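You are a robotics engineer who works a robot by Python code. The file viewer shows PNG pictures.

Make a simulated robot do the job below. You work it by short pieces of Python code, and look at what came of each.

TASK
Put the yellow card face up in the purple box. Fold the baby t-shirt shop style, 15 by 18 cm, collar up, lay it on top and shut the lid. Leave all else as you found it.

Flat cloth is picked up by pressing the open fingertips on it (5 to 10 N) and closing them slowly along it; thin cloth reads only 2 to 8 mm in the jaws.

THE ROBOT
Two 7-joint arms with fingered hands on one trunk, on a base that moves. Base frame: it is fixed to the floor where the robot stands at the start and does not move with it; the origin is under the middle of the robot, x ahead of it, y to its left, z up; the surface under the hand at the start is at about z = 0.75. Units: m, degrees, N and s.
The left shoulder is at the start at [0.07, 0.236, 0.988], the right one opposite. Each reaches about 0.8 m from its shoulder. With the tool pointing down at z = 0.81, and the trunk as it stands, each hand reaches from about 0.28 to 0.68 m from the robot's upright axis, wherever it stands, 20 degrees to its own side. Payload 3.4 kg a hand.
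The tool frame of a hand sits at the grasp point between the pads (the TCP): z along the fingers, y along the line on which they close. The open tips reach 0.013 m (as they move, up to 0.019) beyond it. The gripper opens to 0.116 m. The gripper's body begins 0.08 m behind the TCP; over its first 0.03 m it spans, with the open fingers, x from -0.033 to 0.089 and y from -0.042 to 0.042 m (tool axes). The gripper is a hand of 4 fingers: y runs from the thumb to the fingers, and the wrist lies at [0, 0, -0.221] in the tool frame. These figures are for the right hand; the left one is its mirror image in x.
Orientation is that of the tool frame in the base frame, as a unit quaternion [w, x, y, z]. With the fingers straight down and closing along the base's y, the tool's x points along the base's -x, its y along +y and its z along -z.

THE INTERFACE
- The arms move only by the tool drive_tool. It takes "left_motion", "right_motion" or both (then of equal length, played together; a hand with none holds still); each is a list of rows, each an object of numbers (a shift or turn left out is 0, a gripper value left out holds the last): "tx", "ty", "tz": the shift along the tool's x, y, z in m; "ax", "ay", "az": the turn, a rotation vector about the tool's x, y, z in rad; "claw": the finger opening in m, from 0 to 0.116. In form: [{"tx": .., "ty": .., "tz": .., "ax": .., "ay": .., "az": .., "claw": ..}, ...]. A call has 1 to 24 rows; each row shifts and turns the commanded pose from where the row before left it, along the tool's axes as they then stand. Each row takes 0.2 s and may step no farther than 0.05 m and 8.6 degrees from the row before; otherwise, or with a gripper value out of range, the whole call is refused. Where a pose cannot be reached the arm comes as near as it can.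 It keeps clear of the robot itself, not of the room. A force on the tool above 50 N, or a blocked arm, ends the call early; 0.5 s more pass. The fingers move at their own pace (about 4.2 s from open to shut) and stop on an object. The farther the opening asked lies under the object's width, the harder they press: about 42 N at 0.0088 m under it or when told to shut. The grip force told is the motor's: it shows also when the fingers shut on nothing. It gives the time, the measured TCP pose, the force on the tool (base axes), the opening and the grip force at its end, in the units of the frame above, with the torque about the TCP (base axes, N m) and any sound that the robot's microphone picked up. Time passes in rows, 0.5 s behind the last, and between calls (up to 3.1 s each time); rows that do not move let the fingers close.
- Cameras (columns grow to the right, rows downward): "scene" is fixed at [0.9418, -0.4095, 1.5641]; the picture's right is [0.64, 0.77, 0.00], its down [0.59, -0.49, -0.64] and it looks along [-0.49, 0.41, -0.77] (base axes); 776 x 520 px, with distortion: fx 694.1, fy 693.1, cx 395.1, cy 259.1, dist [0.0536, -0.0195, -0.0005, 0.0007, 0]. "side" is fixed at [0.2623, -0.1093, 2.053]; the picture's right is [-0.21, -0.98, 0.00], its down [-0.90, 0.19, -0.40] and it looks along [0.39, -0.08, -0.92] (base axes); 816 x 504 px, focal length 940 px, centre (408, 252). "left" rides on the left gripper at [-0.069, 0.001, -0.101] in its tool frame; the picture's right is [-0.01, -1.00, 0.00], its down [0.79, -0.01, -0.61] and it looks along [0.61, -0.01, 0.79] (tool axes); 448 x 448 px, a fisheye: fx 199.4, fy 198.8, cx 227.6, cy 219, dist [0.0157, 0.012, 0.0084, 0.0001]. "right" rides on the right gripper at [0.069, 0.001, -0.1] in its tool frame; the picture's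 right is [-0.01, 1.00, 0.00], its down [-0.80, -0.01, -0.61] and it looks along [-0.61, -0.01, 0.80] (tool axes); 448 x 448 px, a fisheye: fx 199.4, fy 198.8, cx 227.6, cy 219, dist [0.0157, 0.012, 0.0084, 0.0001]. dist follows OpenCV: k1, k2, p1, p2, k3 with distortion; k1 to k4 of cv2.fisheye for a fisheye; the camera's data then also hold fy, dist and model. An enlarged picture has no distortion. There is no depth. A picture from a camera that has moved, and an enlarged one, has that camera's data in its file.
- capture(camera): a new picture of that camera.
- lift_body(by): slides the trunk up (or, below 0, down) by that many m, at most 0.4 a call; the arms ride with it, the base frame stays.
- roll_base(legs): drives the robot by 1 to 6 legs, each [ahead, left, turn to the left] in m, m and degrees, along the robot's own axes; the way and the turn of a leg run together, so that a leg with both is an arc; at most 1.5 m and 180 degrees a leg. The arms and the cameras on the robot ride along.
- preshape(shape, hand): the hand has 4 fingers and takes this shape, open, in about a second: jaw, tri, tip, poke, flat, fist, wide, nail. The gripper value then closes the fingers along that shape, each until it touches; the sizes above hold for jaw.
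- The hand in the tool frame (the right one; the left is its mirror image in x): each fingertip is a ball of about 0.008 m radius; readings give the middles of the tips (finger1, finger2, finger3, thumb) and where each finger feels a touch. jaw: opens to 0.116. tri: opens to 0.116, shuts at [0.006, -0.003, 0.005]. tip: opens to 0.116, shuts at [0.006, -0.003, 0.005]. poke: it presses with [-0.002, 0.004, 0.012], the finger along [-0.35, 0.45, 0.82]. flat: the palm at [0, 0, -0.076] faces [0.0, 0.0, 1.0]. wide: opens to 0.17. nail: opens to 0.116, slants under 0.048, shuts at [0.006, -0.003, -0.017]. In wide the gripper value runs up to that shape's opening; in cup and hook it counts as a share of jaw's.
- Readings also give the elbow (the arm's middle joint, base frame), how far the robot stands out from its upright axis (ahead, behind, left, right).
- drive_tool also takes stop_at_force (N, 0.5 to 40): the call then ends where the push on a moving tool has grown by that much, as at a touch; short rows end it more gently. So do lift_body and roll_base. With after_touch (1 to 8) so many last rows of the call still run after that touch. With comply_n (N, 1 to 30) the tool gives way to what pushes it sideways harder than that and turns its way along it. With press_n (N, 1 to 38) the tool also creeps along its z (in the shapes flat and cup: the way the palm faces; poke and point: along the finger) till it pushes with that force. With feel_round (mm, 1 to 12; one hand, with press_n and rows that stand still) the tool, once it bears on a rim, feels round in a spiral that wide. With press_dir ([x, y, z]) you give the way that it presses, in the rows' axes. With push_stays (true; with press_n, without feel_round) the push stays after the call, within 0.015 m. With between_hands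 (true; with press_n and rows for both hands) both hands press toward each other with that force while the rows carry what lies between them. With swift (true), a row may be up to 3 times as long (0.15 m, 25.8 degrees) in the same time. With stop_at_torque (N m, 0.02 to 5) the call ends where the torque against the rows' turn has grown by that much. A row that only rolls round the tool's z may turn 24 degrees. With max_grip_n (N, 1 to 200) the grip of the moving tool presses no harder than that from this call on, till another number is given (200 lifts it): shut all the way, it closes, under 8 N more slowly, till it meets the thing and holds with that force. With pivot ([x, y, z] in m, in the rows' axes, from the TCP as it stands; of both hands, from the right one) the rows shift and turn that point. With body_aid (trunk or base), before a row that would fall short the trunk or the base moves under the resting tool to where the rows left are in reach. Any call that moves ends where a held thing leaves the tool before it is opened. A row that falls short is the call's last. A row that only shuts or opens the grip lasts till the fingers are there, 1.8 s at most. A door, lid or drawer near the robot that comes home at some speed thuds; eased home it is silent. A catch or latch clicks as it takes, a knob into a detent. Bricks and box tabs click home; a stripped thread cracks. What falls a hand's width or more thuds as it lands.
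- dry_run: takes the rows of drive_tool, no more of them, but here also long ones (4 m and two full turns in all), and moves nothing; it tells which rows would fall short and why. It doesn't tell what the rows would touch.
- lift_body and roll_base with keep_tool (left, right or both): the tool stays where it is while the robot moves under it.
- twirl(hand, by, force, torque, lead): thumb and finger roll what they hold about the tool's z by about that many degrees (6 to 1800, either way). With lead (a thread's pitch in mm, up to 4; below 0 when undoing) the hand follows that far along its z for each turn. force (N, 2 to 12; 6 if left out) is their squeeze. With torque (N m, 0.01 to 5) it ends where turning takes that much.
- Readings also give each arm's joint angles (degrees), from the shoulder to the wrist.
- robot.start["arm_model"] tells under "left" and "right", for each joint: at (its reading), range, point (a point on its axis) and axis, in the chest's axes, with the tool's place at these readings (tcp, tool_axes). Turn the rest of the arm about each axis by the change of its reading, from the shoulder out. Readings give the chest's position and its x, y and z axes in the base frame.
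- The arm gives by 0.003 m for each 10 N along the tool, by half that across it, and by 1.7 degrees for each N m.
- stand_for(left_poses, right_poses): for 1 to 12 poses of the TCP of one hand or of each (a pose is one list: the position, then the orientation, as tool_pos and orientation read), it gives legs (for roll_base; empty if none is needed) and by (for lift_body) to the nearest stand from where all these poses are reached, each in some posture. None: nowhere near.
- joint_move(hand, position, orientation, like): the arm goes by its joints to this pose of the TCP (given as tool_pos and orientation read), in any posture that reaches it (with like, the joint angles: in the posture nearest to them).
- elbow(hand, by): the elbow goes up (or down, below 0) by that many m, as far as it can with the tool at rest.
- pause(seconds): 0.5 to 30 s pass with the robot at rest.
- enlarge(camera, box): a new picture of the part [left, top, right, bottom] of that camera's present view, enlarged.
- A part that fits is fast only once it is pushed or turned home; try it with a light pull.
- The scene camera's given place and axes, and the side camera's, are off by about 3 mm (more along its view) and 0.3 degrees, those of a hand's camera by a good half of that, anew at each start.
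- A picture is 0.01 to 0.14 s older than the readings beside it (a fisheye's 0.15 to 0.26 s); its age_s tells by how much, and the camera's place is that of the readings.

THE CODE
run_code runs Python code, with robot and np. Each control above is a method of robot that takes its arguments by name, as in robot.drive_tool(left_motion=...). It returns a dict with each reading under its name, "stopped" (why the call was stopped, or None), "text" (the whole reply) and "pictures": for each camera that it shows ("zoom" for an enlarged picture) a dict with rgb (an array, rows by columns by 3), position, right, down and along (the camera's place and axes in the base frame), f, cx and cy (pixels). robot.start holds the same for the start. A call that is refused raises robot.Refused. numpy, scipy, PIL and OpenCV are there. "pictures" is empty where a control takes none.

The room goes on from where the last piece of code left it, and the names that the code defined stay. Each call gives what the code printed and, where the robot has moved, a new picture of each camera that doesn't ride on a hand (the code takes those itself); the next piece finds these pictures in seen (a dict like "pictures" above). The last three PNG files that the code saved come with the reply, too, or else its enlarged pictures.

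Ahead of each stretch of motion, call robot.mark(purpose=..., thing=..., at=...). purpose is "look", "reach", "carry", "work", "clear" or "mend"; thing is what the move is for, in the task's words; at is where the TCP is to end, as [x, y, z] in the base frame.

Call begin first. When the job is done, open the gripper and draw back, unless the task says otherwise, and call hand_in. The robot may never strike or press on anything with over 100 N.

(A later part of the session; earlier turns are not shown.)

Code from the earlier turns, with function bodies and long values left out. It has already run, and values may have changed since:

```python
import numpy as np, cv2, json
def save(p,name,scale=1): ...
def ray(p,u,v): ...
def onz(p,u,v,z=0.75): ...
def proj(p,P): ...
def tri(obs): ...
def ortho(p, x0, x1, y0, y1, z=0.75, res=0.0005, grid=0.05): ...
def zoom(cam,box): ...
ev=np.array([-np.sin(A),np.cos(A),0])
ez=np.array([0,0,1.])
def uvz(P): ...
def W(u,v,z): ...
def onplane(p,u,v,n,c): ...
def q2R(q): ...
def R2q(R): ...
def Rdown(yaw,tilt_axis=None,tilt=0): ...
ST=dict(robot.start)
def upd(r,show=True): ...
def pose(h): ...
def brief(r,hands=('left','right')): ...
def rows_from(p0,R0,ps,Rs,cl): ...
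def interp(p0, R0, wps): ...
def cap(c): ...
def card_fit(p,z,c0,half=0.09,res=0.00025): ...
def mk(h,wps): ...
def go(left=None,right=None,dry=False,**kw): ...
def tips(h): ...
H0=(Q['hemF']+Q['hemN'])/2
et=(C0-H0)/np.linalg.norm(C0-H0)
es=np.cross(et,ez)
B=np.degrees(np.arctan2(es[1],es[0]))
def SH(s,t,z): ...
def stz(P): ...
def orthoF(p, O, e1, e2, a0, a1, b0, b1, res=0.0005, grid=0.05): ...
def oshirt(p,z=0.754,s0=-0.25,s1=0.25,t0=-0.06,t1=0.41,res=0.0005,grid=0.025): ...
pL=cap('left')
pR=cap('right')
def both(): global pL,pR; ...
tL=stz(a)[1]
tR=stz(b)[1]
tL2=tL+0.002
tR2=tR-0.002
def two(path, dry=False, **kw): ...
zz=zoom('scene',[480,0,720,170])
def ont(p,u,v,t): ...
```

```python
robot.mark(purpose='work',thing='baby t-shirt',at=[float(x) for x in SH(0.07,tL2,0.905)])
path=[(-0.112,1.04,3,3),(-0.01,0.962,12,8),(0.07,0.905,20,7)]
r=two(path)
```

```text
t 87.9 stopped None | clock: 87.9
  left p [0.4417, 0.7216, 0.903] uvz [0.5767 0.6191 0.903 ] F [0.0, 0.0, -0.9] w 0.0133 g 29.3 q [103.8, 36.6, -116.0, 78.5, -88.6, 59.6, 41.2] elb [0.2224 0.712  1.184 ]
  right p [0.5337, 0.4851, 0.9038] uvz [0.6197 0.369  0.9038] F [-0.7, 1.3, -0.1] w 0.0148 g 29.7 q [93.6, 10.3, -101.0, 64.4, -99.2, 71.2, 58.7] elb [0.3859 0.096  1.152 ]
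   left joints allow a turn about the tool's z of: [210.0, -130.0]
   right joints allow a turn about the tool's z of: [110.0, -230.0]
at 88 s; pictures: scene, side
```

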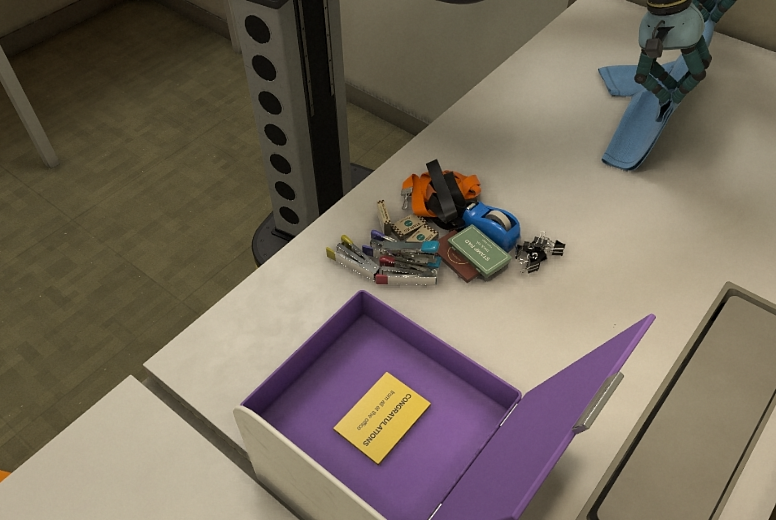

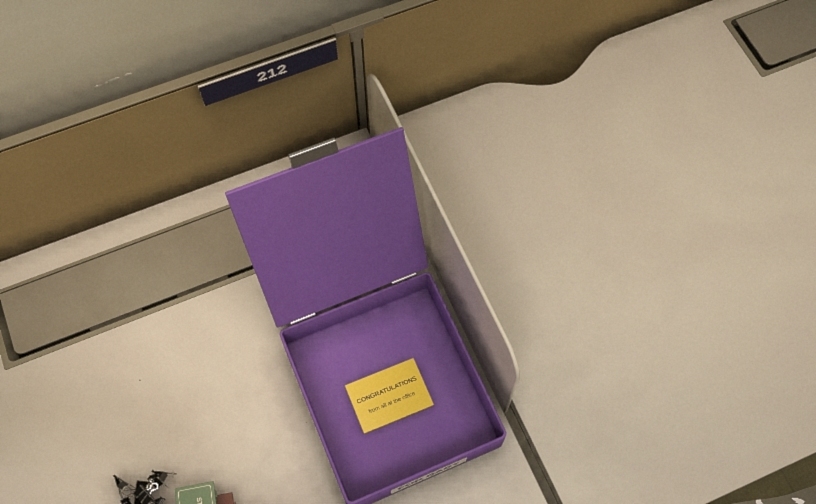

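```python
both()
zz=zoom('scene',[540,10,776,190]); save(zz,'z.png')
```

```text
at 89 s; pictures: lr.png, z.png
```

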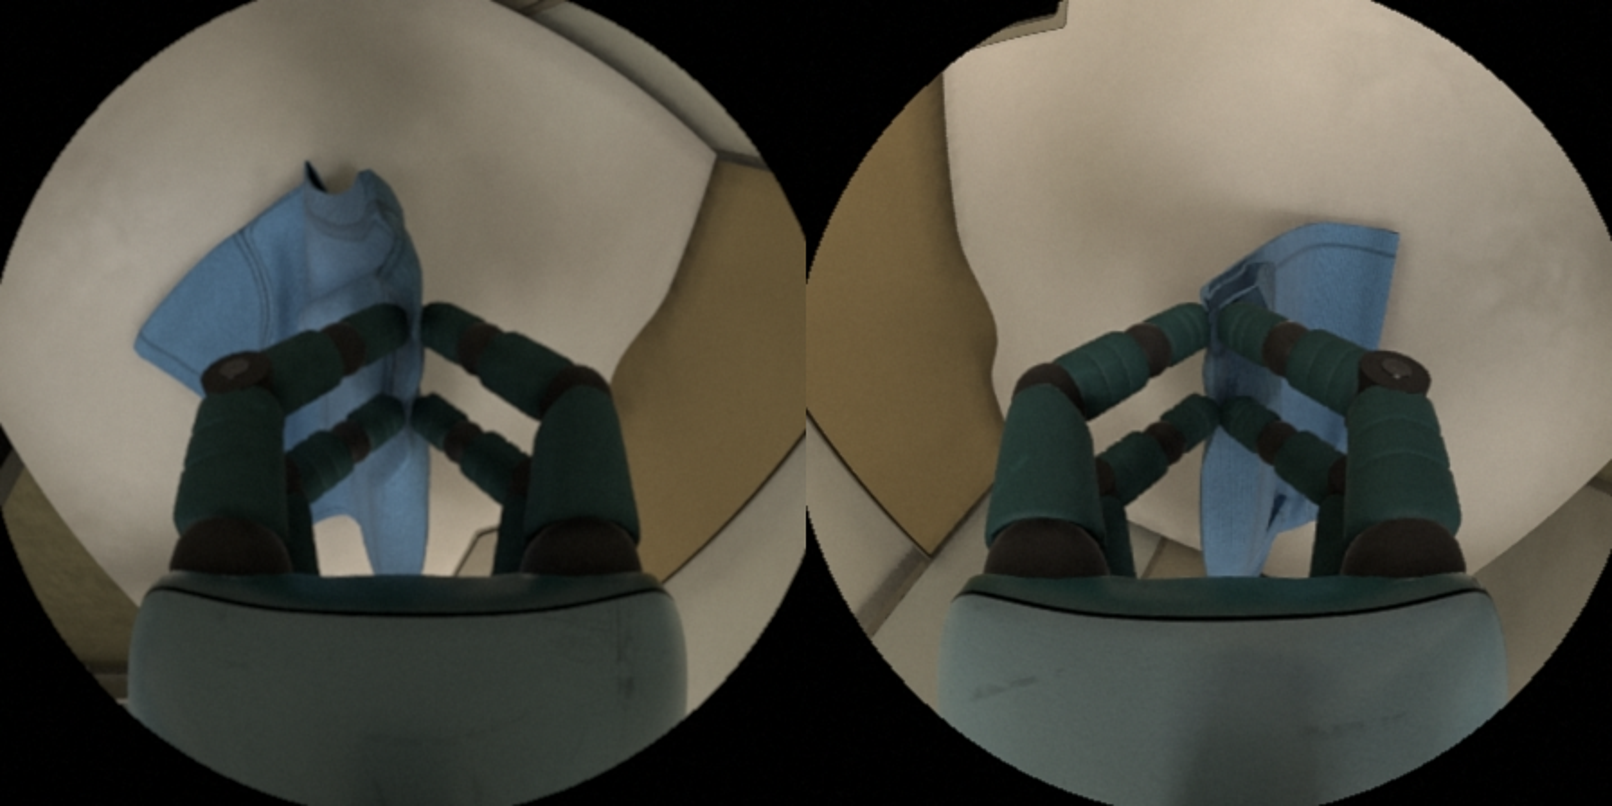

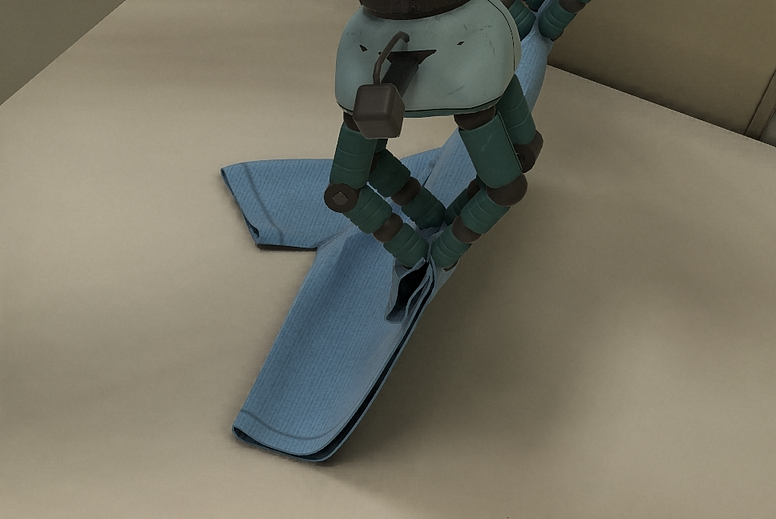

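```python
for n,uv in dict(hem=(233,429),pit=(317,250),cuff1=(258,246),cuff2=(221,168),mid=(275,338)).items(): print(n,stz(onz(zz,*uv,0.753)))
print('R hem',stz(onz(pR,1399/1.8-448,234/1.8,0.753)),'L tip',stz(onz(pL,135/1.8,346/1.8,0.753)))
for uv in [(300,461),(325,461),(345,440),(380,385),(432,290),(392,321)]: print(ont(zz,*uv,0.004))
```

```text
hem [0.0042 0.0063 0.753 ]
pit [-0.0032  0.1989  0.753 ]
cuff1 [-0.038   0.1843  0.753 ]
cuff2 [-0.0868  0.2552  0.753 ]
mid [0.0002 0.0997 0.753 ]
R hem [ 0.0001 -0.0004  0.753 ] L tip [-0.0869  0.2502  0.753 ]
[0.0469 0.004  0.7484]
[0.0603 0.004  0.7544]
[0.0669 0.004  0.7738]
[0.0745 0.004  0.8184]
[0.0826 0.004  0.8876]
[0.0688 0.004  0.8614]
at 89 s; pictures: none, as the robot has not moved
```

```python
robot.mark(purpose='work',thing='baby t-shirt',at=[float(x) for x in SH(-0.093,tL2,0.768)])
r=two([(0.048,0.888,23,3),(0.0,0.856,30,5),(-0.05,0.815,38,5)])
```

```text
t 92.4 stopped None | clock: 92.4
  left p [0.3293, 0.6783, 0.8144] uvz [0.4579 0.599  0.8144] F [1.9, -0.4, -1.3] w 0.0133 g 29.9 q [93.4, 57.9, -123.6, 120.0, -148.4, 52.9, 87.8] elb [0.1434 0.775  1.137 ]
  right p [0.4206, 0.442, 0.8141] uvz [0.5003 0.3493 0.8141] F [-0.5, 0.2, -1.0] w 0.0144 g 29.6 q [89.5, 18.5, -117.3, 106.2, -139.3, 70.5, 108.1] elb [0.3877 0.0548 1.128 ]
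   left joints allow a turn about the tool's z of: [270.0, -100.0]
   right joints allow a turn about the tool's z of: [90.0, -300.0]
at 92 s; pictures: scene, side
```

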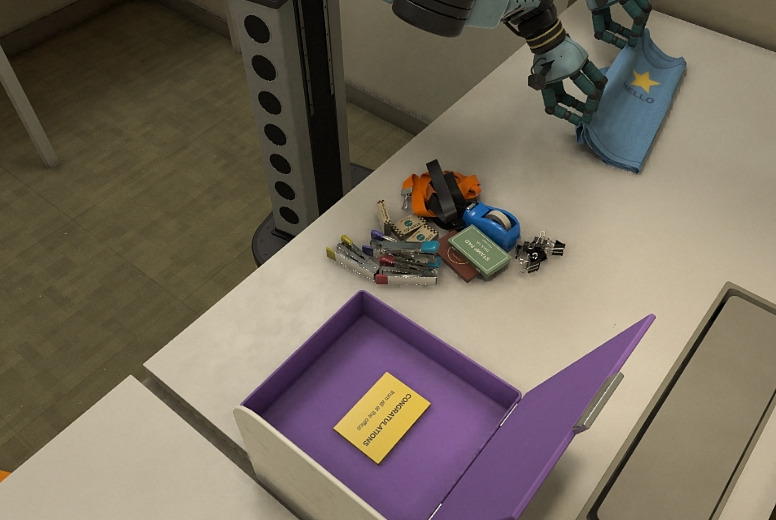

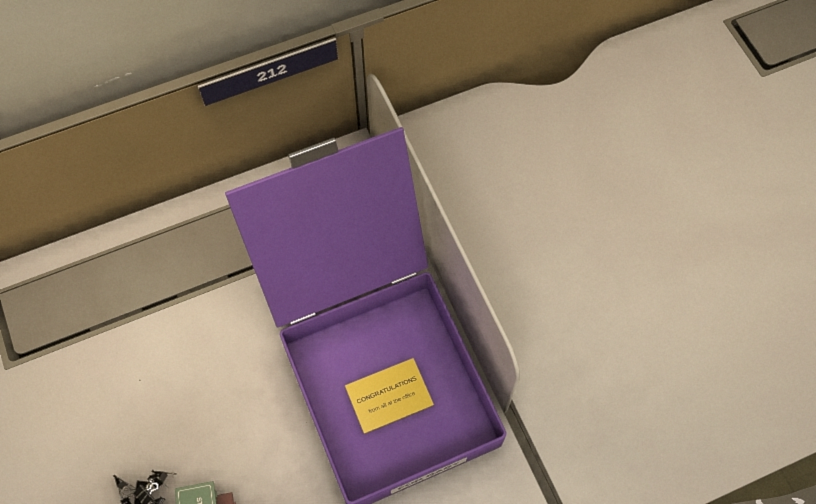

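```python
both()
zz=zoom('scene',[520,20,740,190]); save(zz,'z.png')
```

```text
at 93 s; pictures: lr.png, z.png
```

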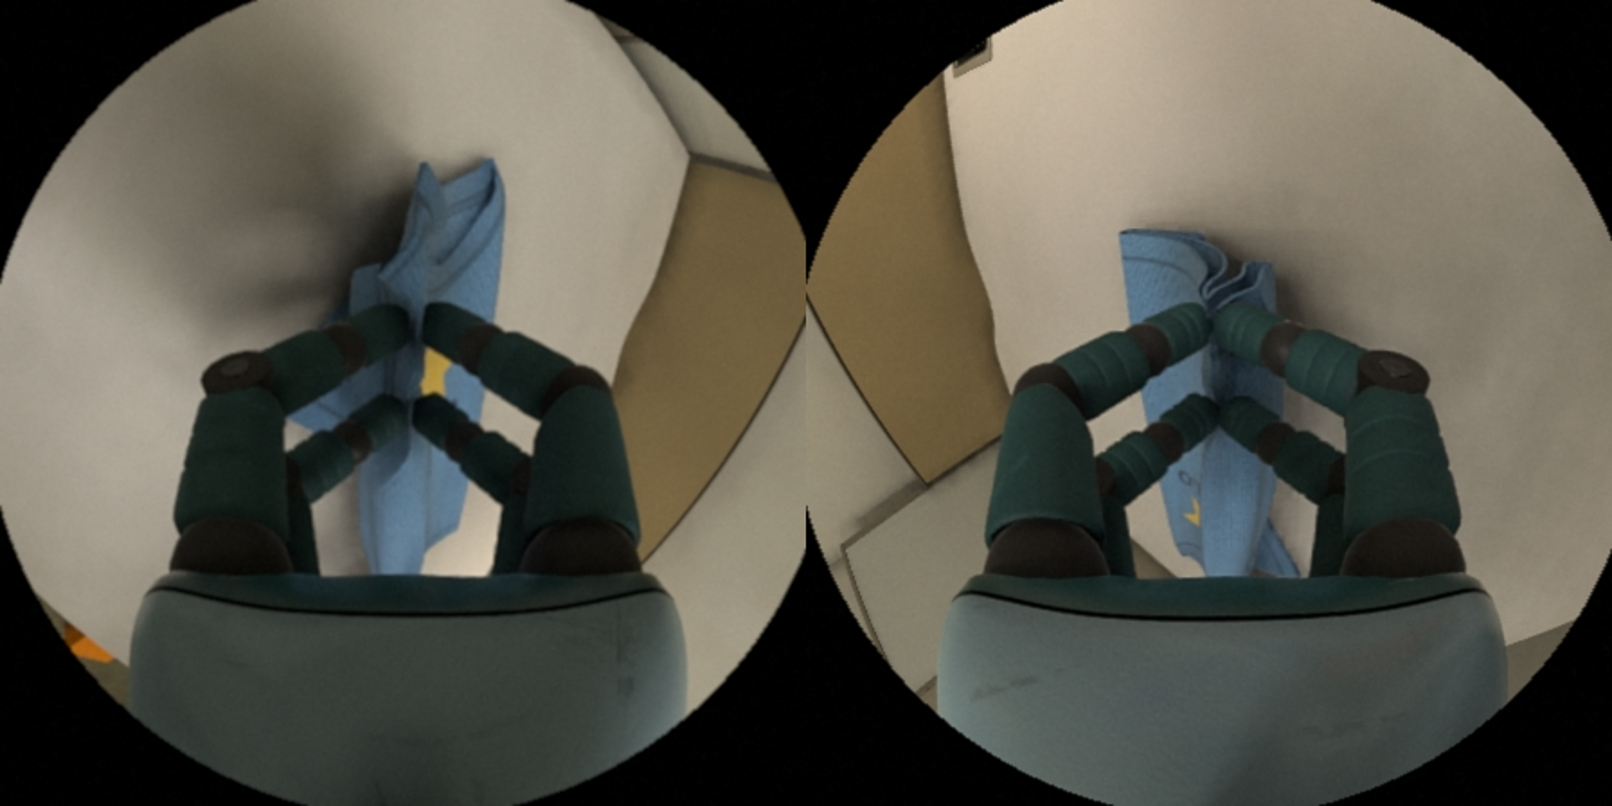

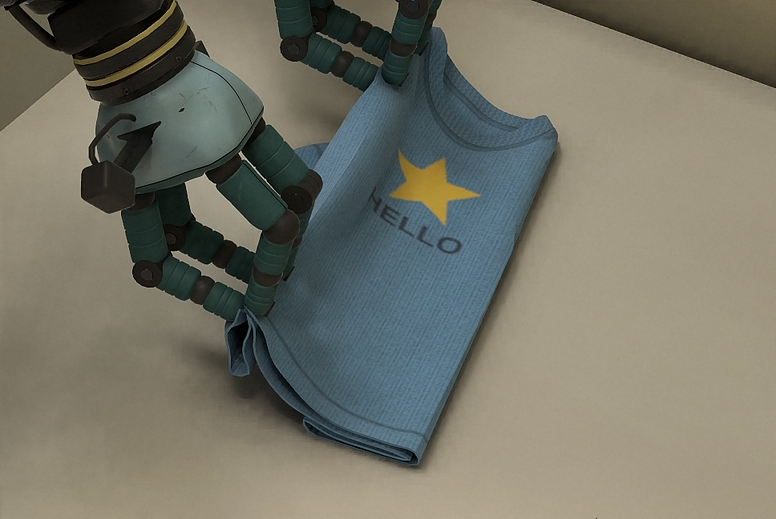

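```python
for n,uv in dict(hem=(421,460),m=(468,345),m2=(515,240),sh=(558,138),edge=(304,426)).items(): print(n,stz(onz(zz,*uv,0.755)))
print('R',stz(onz(pR,1119/1.8-448,233/1.8,0.756)),stz(onz(pR,1140/1.8-448,385/1.8,0.756)))
print('L',stz(onz(pL,505/1.8,195/1.8,0.756)),stz(onz(pL,497/1.8,310/1.8,0.756)),stz(onz(pL,462/1.8,520/1.8,0.756)),'sleeve tip',stz(onz(pL,287/1.8,420/1.8,0.753)))
pp,RR=pose('right')
for n,uv in dict(tip=(236,305),mid=(203,290),kn=(147,272),flap=(240,377)).items():
    X=onplane(zz,*uv,et,H0@et+(0.008 if n!='flap' else 0.003)); print(n,stz(X),RR.T@(X-pp))
```

```text
hem [0.0694 0.0066 0.755 ]
m [0.065  0.1156 0.755 ]
m2 [0.0629 0.2268 0.755 ]
sh [0.059  0.3455 0.755 ]
edge [0.004 0.002 0.755]
R [0.0702 0.0033 0.756 ] [0.0709 0.1196 0.756 ]
L [0.0645 0.333  0.756 ] [0.0695 0.256  0.756 ] [0.0732 0.0029 0.756 ] sleeve tip [-0.0801  0.2348  0.753 ]
tip [-0.0507  0.008   0.8149] [ 0.022   0.0002 -0.0012]
mid [-0.0703  0.008   0.8176] [ 0.0221  0.0141 -0.0153]
kn [-0.103   0.008   0.8175] [ 0.0222  0.04   -0.0352]
flap [-0.0377  0.003   0.7726] [0.027  0.0157 0.0402]
at 93 s; pictures: none, as the robot has not moved
```

```python
robot.mark(purpose='mend',thing='baby t-shirt',at=[float(x) for x in SH(0.025,tL2,0.903)])
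r=two([(-0.005,0.868,33,4),((0.023,0.028),(0.904,0.901),30,4)])
```

```text
t 94.9 stopped None | clock: 94.9
  left p [0.398, 0.7049, 0.9029] uvz [0.5305 0.6114 0.9029] F [1.2, -1.0, -1.5] w 0.0133 g 30.0 q [106.1, 49.7, -117.6, 103.3, -110.1, 55.1, 60.7] elb [0.1747 0.7533 1.182 ]
  right p [0.4936, 0.4696, 0.8998] uvz [0.5773 0.3618 0.8998] F [-1.0, 0.2, -1.3] w 0.0144 g 30.3 q [97.5, 18.4, -107.4, 89.5, -113.1, 67.4, 80.7] elb [0.3871 0.0569 1.168 ]
   left joints allow a turn about the tool's z of: [230.0, -110.0]
   right joints allow a turn about the tool's z of: [120.0, -250.0]
at 95 s; pictures: scene, side
```

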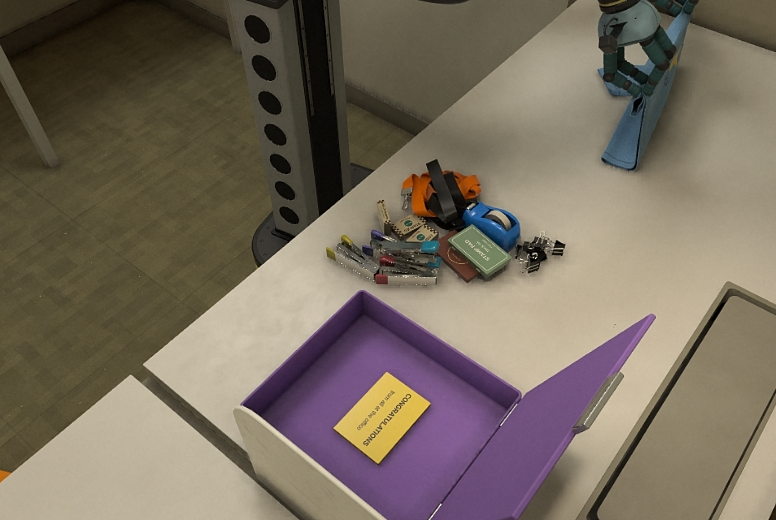

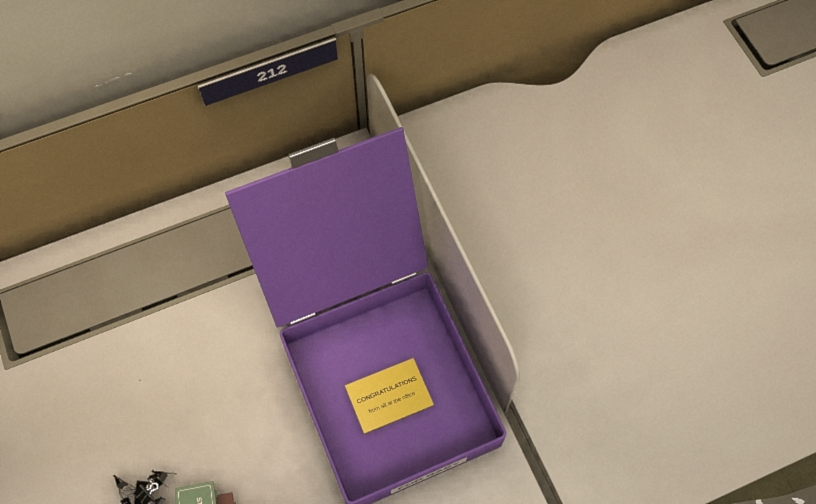

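```python
both()
zz=zoom('scene',[540,10,776,190]); save(zz,'z.png')
```

```text
at 95 s; pictures: lr.png, z.png
```

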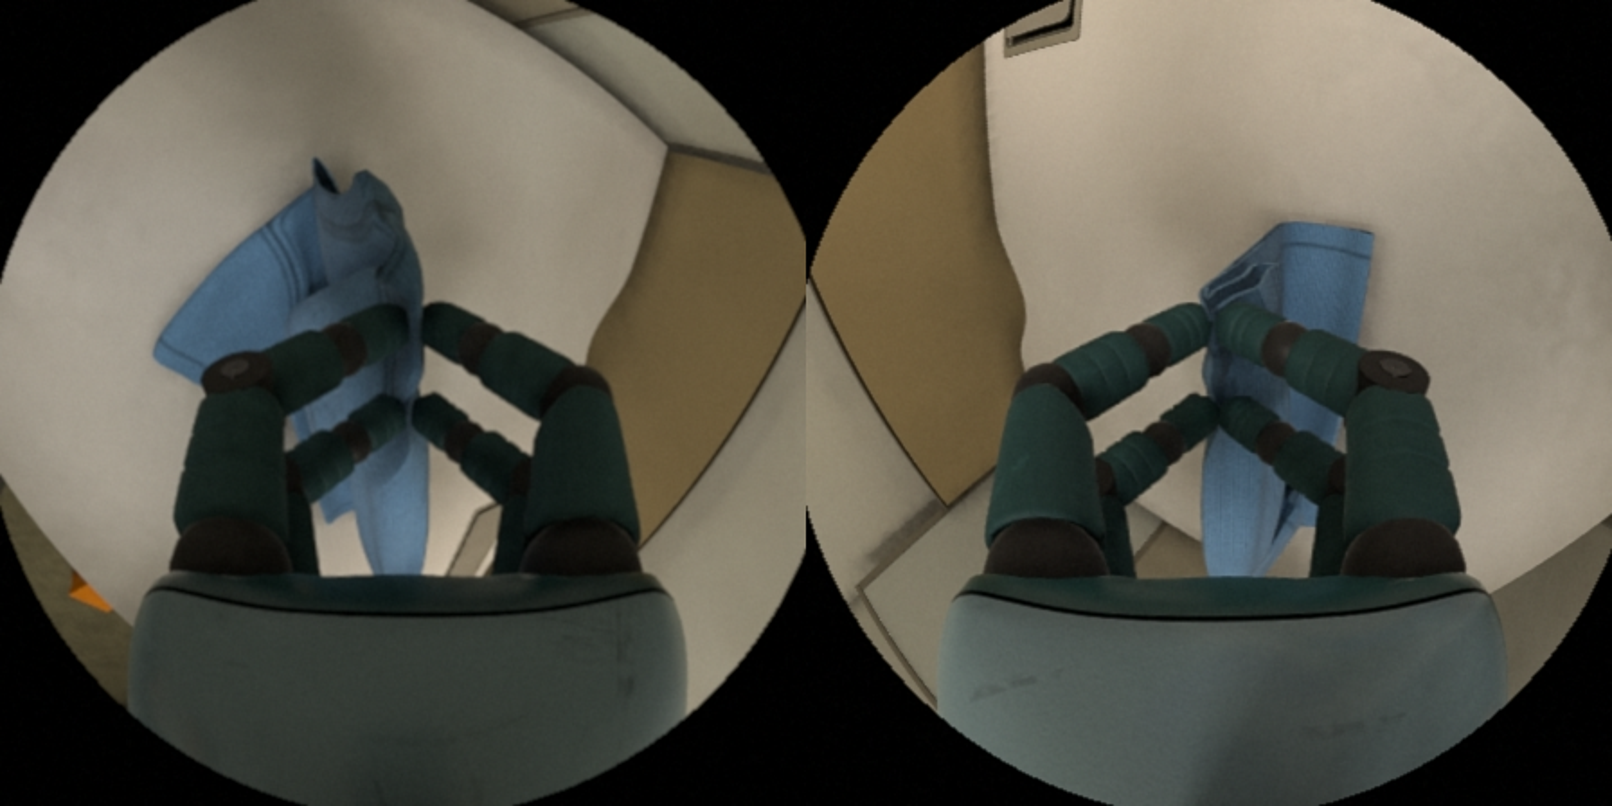

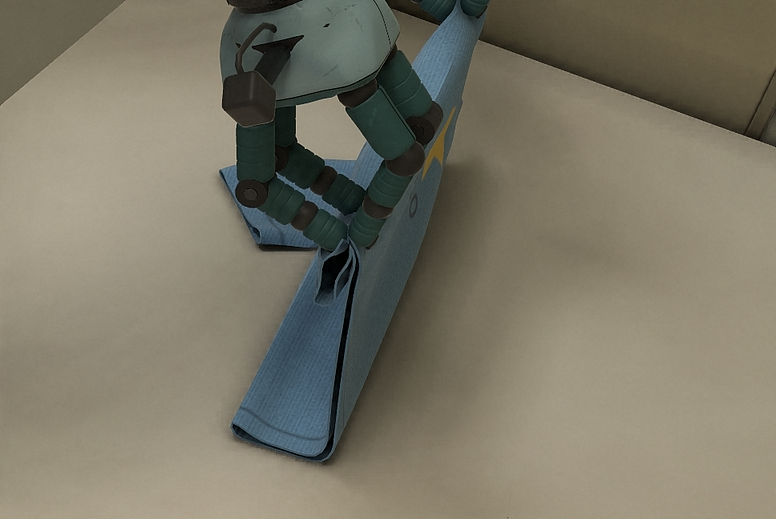

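```python
robot.mark(purpose='work',thing='baby t-shirt',at=[float(x) for x in SH(-0.092,tL2,0.769)])
r=two([((0.021,0.024),0.886,30,2),((-0.011,-0.008),0.856,31,4),((-0.055,-0.051),0.814,32,5),((-0.079,-0.075),0.785,32,4),((-0.092,-0.087),0.769,32,3)])
```

```text
t 99.5 stopped None | clock: 99.5
  left p [0.2901, 0.6632, 0.7681] uvz [0.4165 0.592  0.7681] F [1.8, -0.3, -0.7] w 0.0133 g 30.1 q [86.8, 58.7, -123.4, 121.1, -149.5, 53.6, 88.0] elb [0.1385 0.776  1.116 ]
  right p [0.3869, 0.4283, 0.7688] uvz [0.4645 0.3426 0.7688] F [0.0, 0.6, 0.5] w 0.0144 g 30.3 q [85.1, 17.9, -118.7, 106.2, -138.3, 69.1, 109.0] elb [0.3859 0.0562 1.104 ]
   left joints allow a turn about the tool's z of: [270.0, -100.0]
   right joints allow a turn about the tool's z of: [90.0, -300.0]
at 100 s; pictures: scene, side
```

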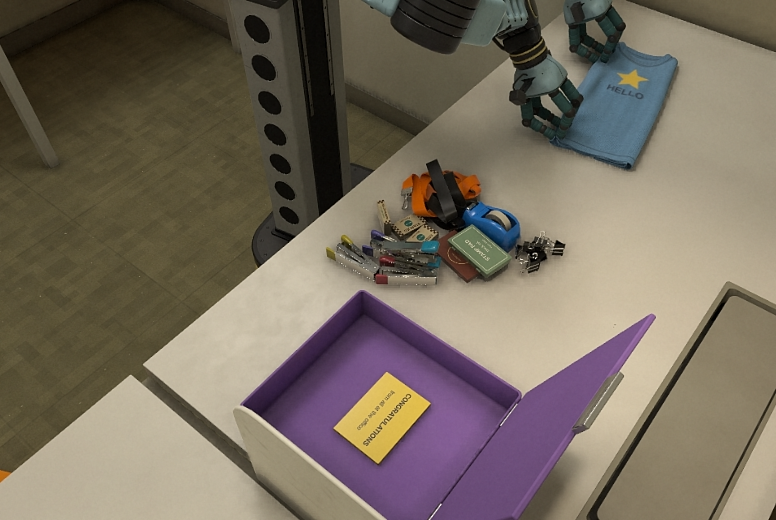

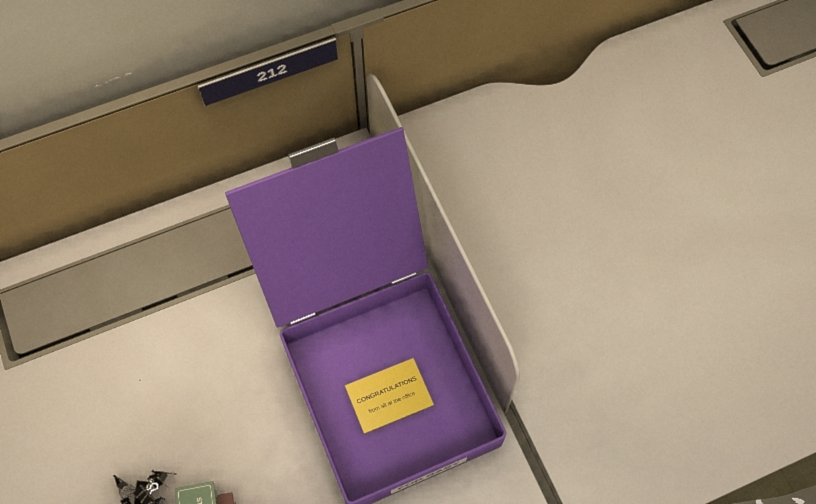

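```python
both()
zz=zoom('scene',[510,30,720,190]); save(zz,'z.png')
save(oshirt(zz,z=0.758,s0=-0.15,s1=0.12,t0=-0.03,t1=0.39),'o.png')
```

```text
at 100 s; pictures: lr.png, z.png, o.png
```

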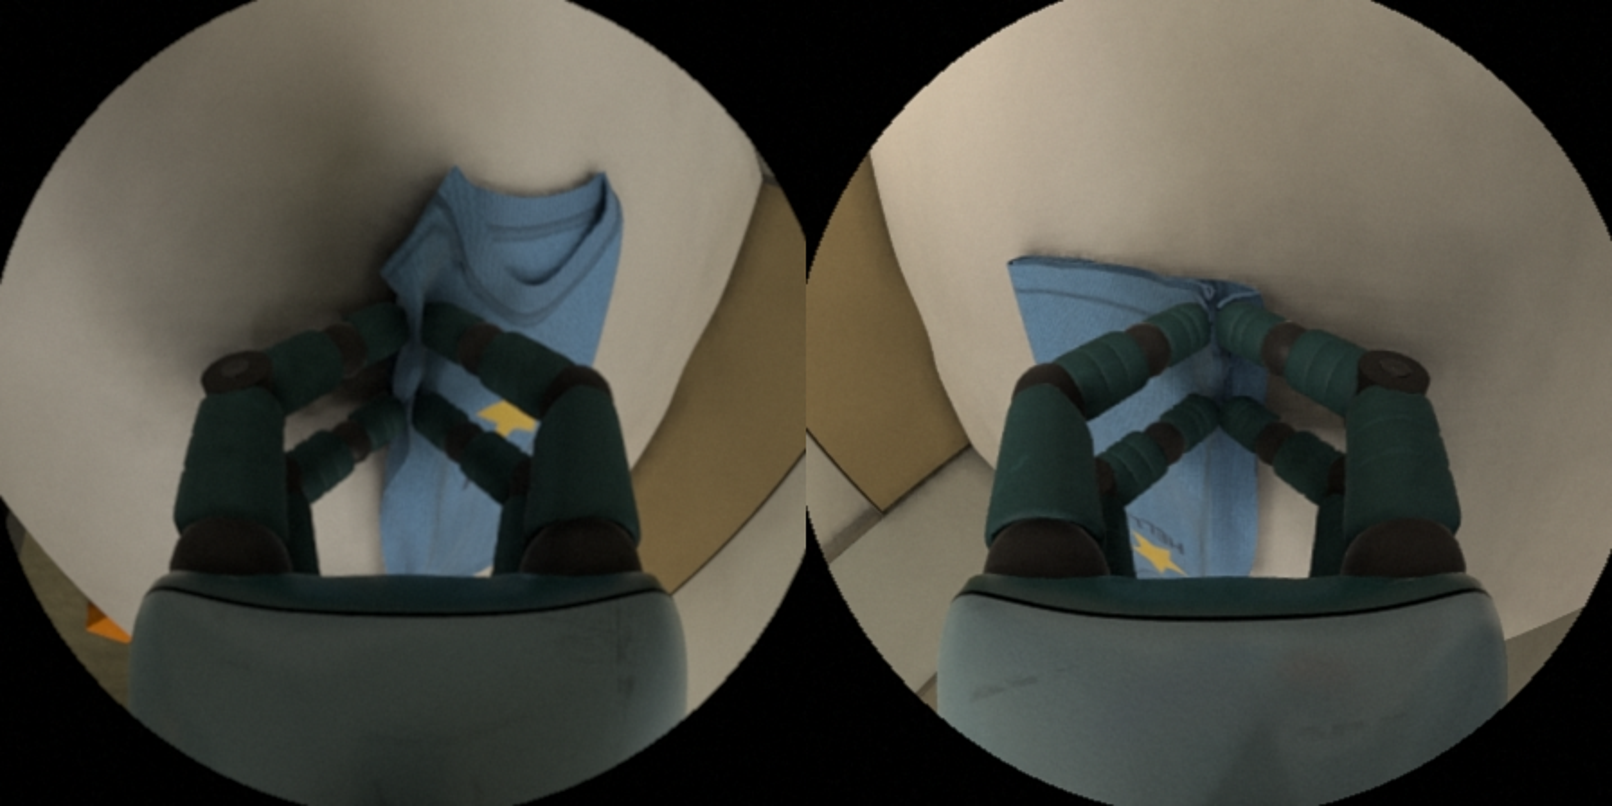

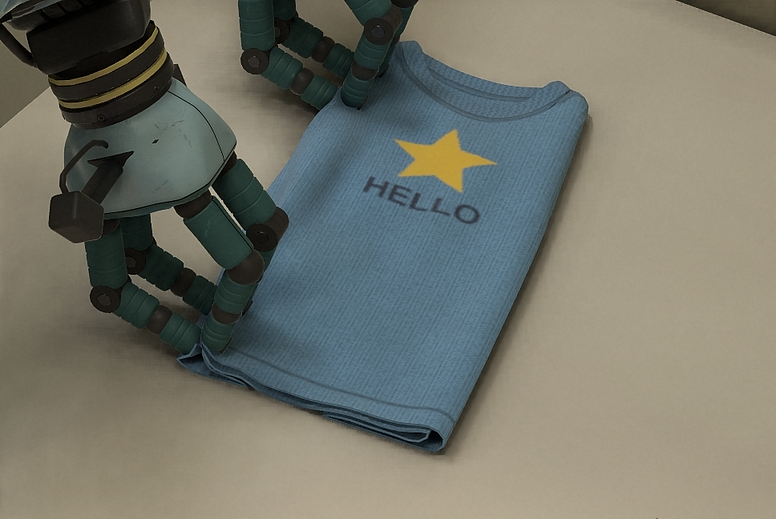

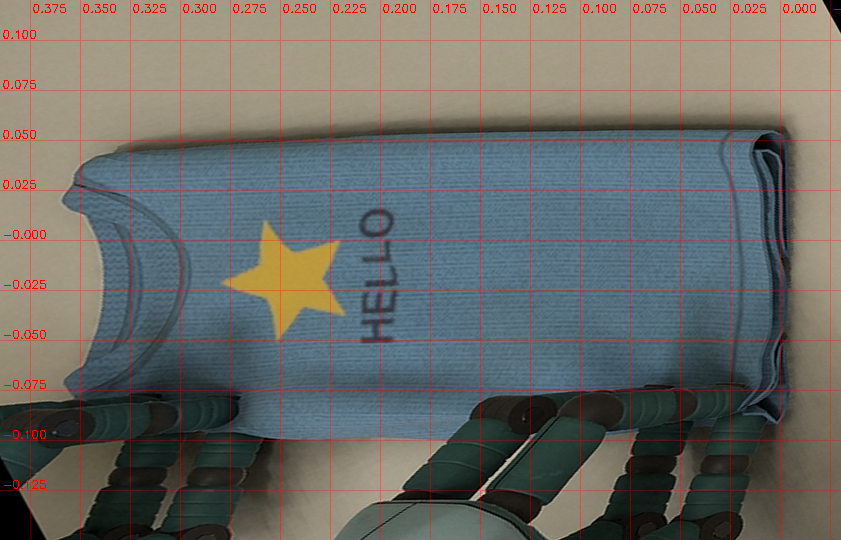

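```python
robot.mark(purpose='clear',thing='baby t-shirt',at=[float(x) for x in SH(-0.14,tL2,0.84)])
r=two([((-0.094,-0.090),0.772,30,2,0.014),((-0.098,-0.094),0.777,28,3,0.03),((-0.118,-0.114),0.792,24,3,0.03),(-0.135,0.84,12,3,0.05)])
def camfrom(h,p,R):
    ref=robot.start['pictures'][h]; p0=np.array(robot.start[h+'_tool_pos']); R0=q2R(robot.start[h+'_orientation'])
    c=dict(ref); c.pop('rgb'); T=R@R0.T
    c['position']=p+T@(ref['position']-p0)
    for k in('right','down','along'): c[k]=T@ref[k]
    return c
c=camfrom('right',W(0.2747,-0.2806,0.761),Rdown(11,ev,-7.9))
for n,uv in dict(leg1=(360,235),leg2=(415,232),legL=(835,285),cab=(105,252),basefrontR=(500,115),basefrontL=(720,170),basefront=(610,145),baseR=(483,40)).items(): print(n,uvz(onz(c,uv[0]/2,uv[1]/2,0.0)),uvz(onz(c,uv[0]/2,uv[1]/2,0.2)))
```

```text
t 102.5 stopped None | clock: 102.5
  left p [0.25, 0.6479, 0.8396] uvz [0.3742 0.5851 0.8396] F [-0.1, -0.4, -0.6] w 0.0497 g 0.0 q [101.3, 62.0, -119.3, 124.8, -108.3, 65.8, 65.4] elb [0.1265 0.7825 1.159 ]
  right p [0.3416, 0.4116, 0.8394] uvz [0.4168 0.3352 0.8394] F [0.4, 0.5, 0.2] w 0.049 g 0.1 q [92.6, 23.1, -107.9, 110.9, -106.5, 73.4, 93.4] elb [0.3867 0.0346 1.146 ]
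   left joints allow a turn about the tool's z of: [240.0, -110.0]
   right joints allow a turn about the tool's z of: [80.0, -260.0]
leg1 [ 0.4267 -0.486   0.    ] [ 0.3718 -0.4374  0.2   ]
leg2 [ 0.4285 -0.3669  0.    ] [ 0.3732 -0.3463  0.2   ]
legL [ 0.4461  0.8081 -0.    ] [0.3866 0.5527 0.2   ]
cab [ 0.343  -1.1928 -0.    ] [ 0.3078 -0.9783  0.2   ]
basefrontR [ 0.1836 -0.1929  0.    ] [ 0.1858 -0.2132  0.2   ]
basefrontL [0.233  0.2967 0.    ] [0.2236 0.1614 0.2   ]
basefront [0.2254 0.0301 0.    ] [ 0.2178 -0.0425  0.2   ]
baseR [ 0.037  -0.2252  0.    ] [ 0.0736 -0.2379  0.2   ]
at 103 s; pictures: scene, side
```

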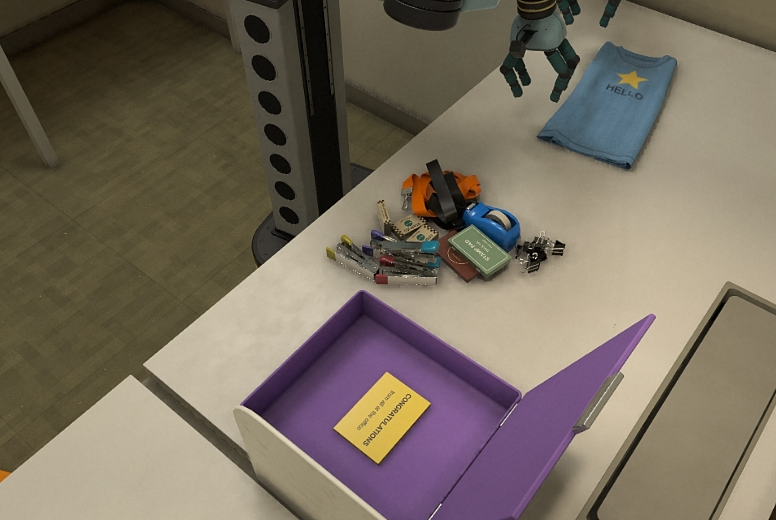

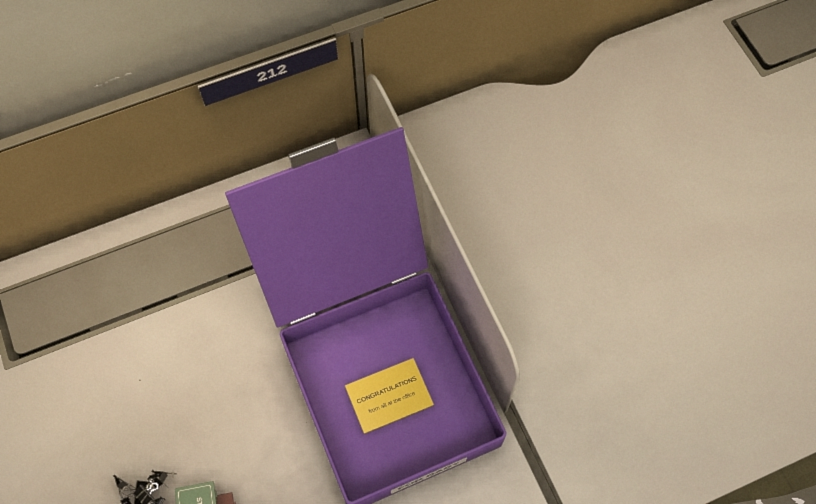

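```python
both()
zz=zoom('scene',[510,30,720,190]); save(zz,'z.png')
save(np.vstack([oshirt(q,z=0.762,s0=-0.14,s1=0.09,t0=-0.03,t1=0.39) for q in (zz,pR)]),'o.png')
```

```text
at 103 s; pictures: lr.png, z.png, o.png
```

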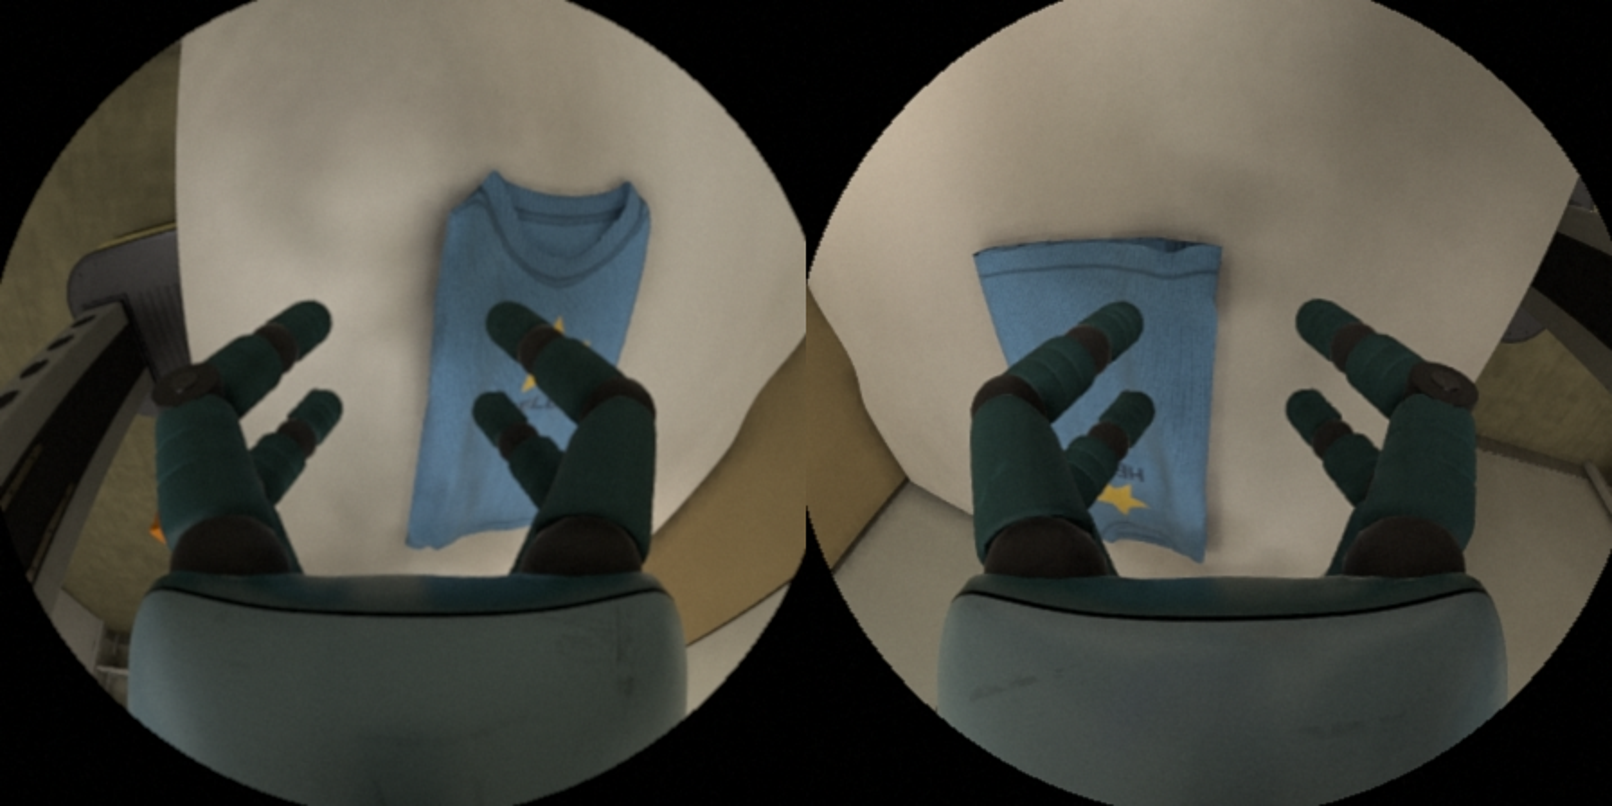

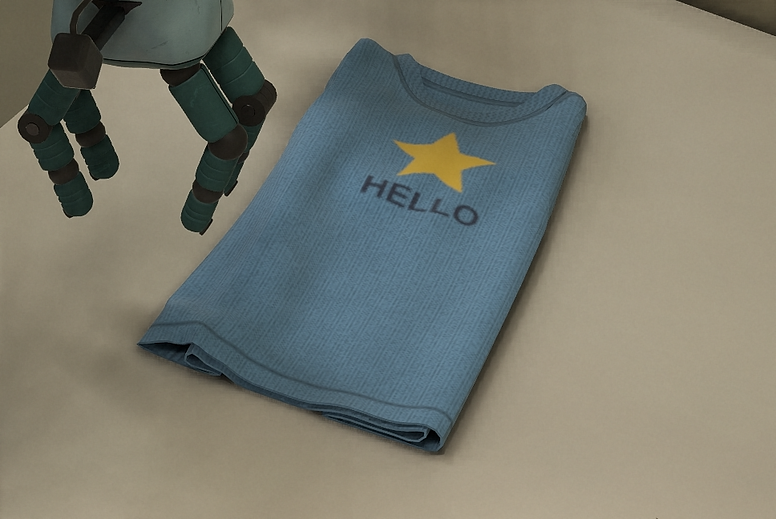

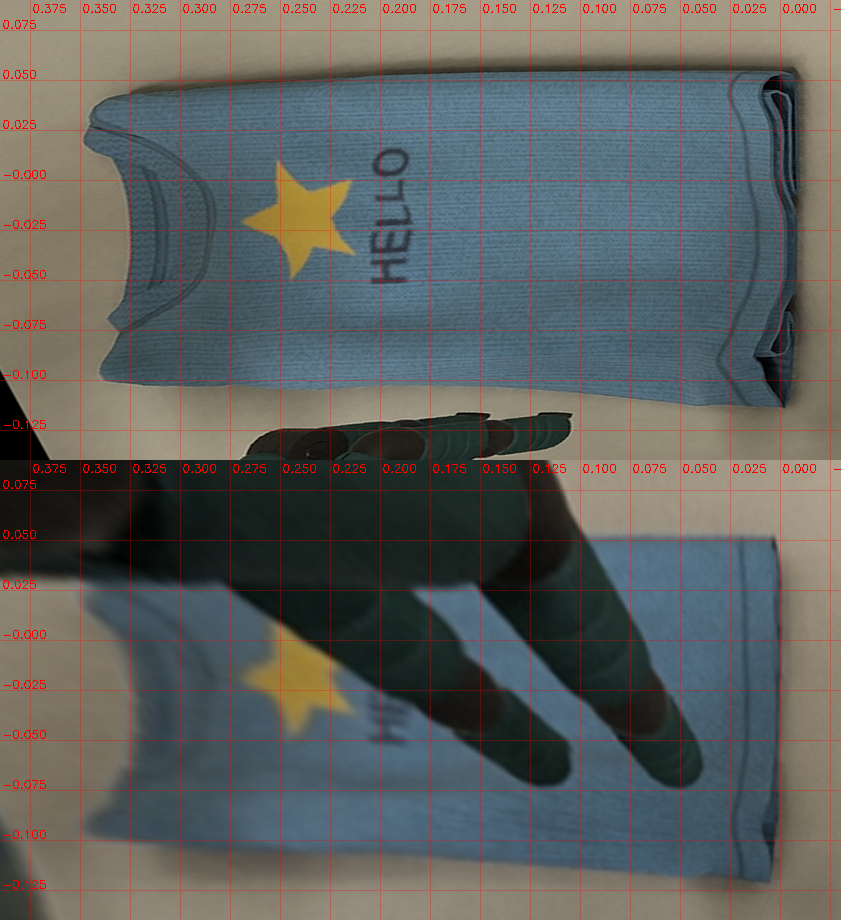

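```python
save(oshirt(pL,z=0.762,s0=-0.14,s1=0.09,t0=-0.03,t1=0.39),'o.png')
for n,a,b in [('colN',(408,54),(493,171)),('colF',(558,84),(630,181)),('shN',(366,39),(450,212)),('star top',(453,131),(559,316))]:
    X,e=tri([(zz,*a),(pL,b[0]/1.8,b[1]/1.8)]); print(n,stz(X),e)
for n,a,b in [('hemN',(138,345),(1222,247)),('hemF',(443,447),(975,254))]:
    X,e=tri([(zz,*a),(pR,b[0]/1.8-448,b[1]/1.8)]); print(n,stz(X),e)
save(zoom('scene',[530,110,640,180]),'z.png')
print(ST['robot x, y, heading'],ST['chest position'])
```

```text
colN [-0.072   0.3481  0.7535] [0.0012, 0.0012]
colF [0.0197 0.3553 0.7575] [0.0008, 0.0008]
shN [-0.0975  0.3273  0.7679] [0.0029, 0.0029]
star top [-0.0214  0.2651  0.7648] [0.0013, 0.0013]
hemN [-0.1175  0.0099  0.7503] [0.0016, 0.0016]
hemF [0.0549 0.0045 0.757 ] [0.0, 0.0]
[-0.0573, 0.2757, 22.6] [-0.0546, 0.2792, 1.1427]
at 103 s; pictures: o.png, z.png
```

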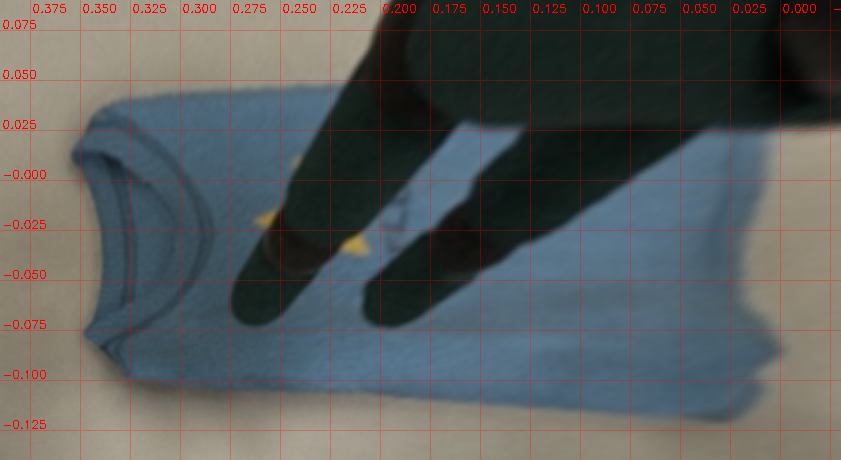

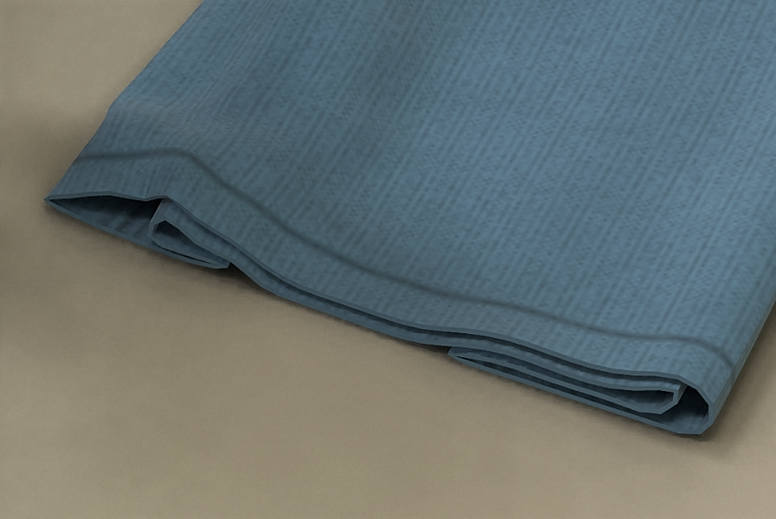

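```python
tC=0.171
RR2=Rdown(180+B); RL2=Rdown(180+B,et,-22)
def tcp_for(tipmid,R,xoff): return tipmid-R@np.array([xoff,0,0.005])
GR2=SH(0.015,tC,0.772)
GL2=tcp_for(SH(-0.084,tC,0.767),RL2,-0.019)
print(stz(GL2),RL2[:,2]@es,RL2[:,0]@es)
robot.mark(purpose='reach',thing='baby t-shirt',at=[float(x) for x in GR2])
r=brief(robot.roll_base(legs=[[0.0,0.0,28.0]],keep_tool='both')); CMD={}
print(r['robot x, y, heading'],r['stands out'])
Lw=[(SH(-0.125,0.23,0.84),Rdown(135+B,et,-22),0.05,7),(GL2+ez*0.035-es*0.012,RL2,0.05,7),(GL2+ez*0.012,RL2,0.05,2)]
Rw=[(SH(-0.02,0.08,0.84),Rdown(135+B),0.05,7),(GR2+ez*0.035,RR2,0.05,7),(GR2+ez*0.012,RR2,0.05,2)]
go(left=Lw,right=Rw,dry=True)
```

```text
[-0.0683  0.171   0.7788] 0.37460659341591207 0.9271838545667873
t 107.3 stopped None | clock: 107.3
  left p [0.2519, 0.6463, 0.8392] uvz [0.3757 0.5831 0.8392] F [-0.2, 0.3, -0.9] w 0.0497 g 0.0 q [94.2, 17.5, -109.3, 94.1, -96.6, 63.7, 49.6] elb [0.0789 0.7238 1.151 ]
  right p [0.3434, 0.4095, 0.8394] uvz [0.4181 0.3328 0.8394] F [-0.1, 1.4, -0.9] w 0.049 g 0.1 q [96.9, 65.2, -116.3, 138.2, -115.3, 77.6, 106.6] elb [0.4593 0.0453 1.144 ]
[-0.055, 0.2765, 50.4] [0.54, 0.26, 0.36, 0.54]
every row is in reach
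left fingertips at the last pose, as now bent (base frame): [[0.349, 0.531, 0.779], [0.382, 0.544, 0.793], [0.358, 0.605, 0.793], [0.325, 0.593, 0.779]]
right fingertips at the last pose, as now bent (base frame): [[0.458, 0.575, 0.779], [0.423, 0.56, 0.779], [0.4, 0.622, 0.779], [0.434, 0.635, 0.78]]
at 107 s; pictures: scene, side
```

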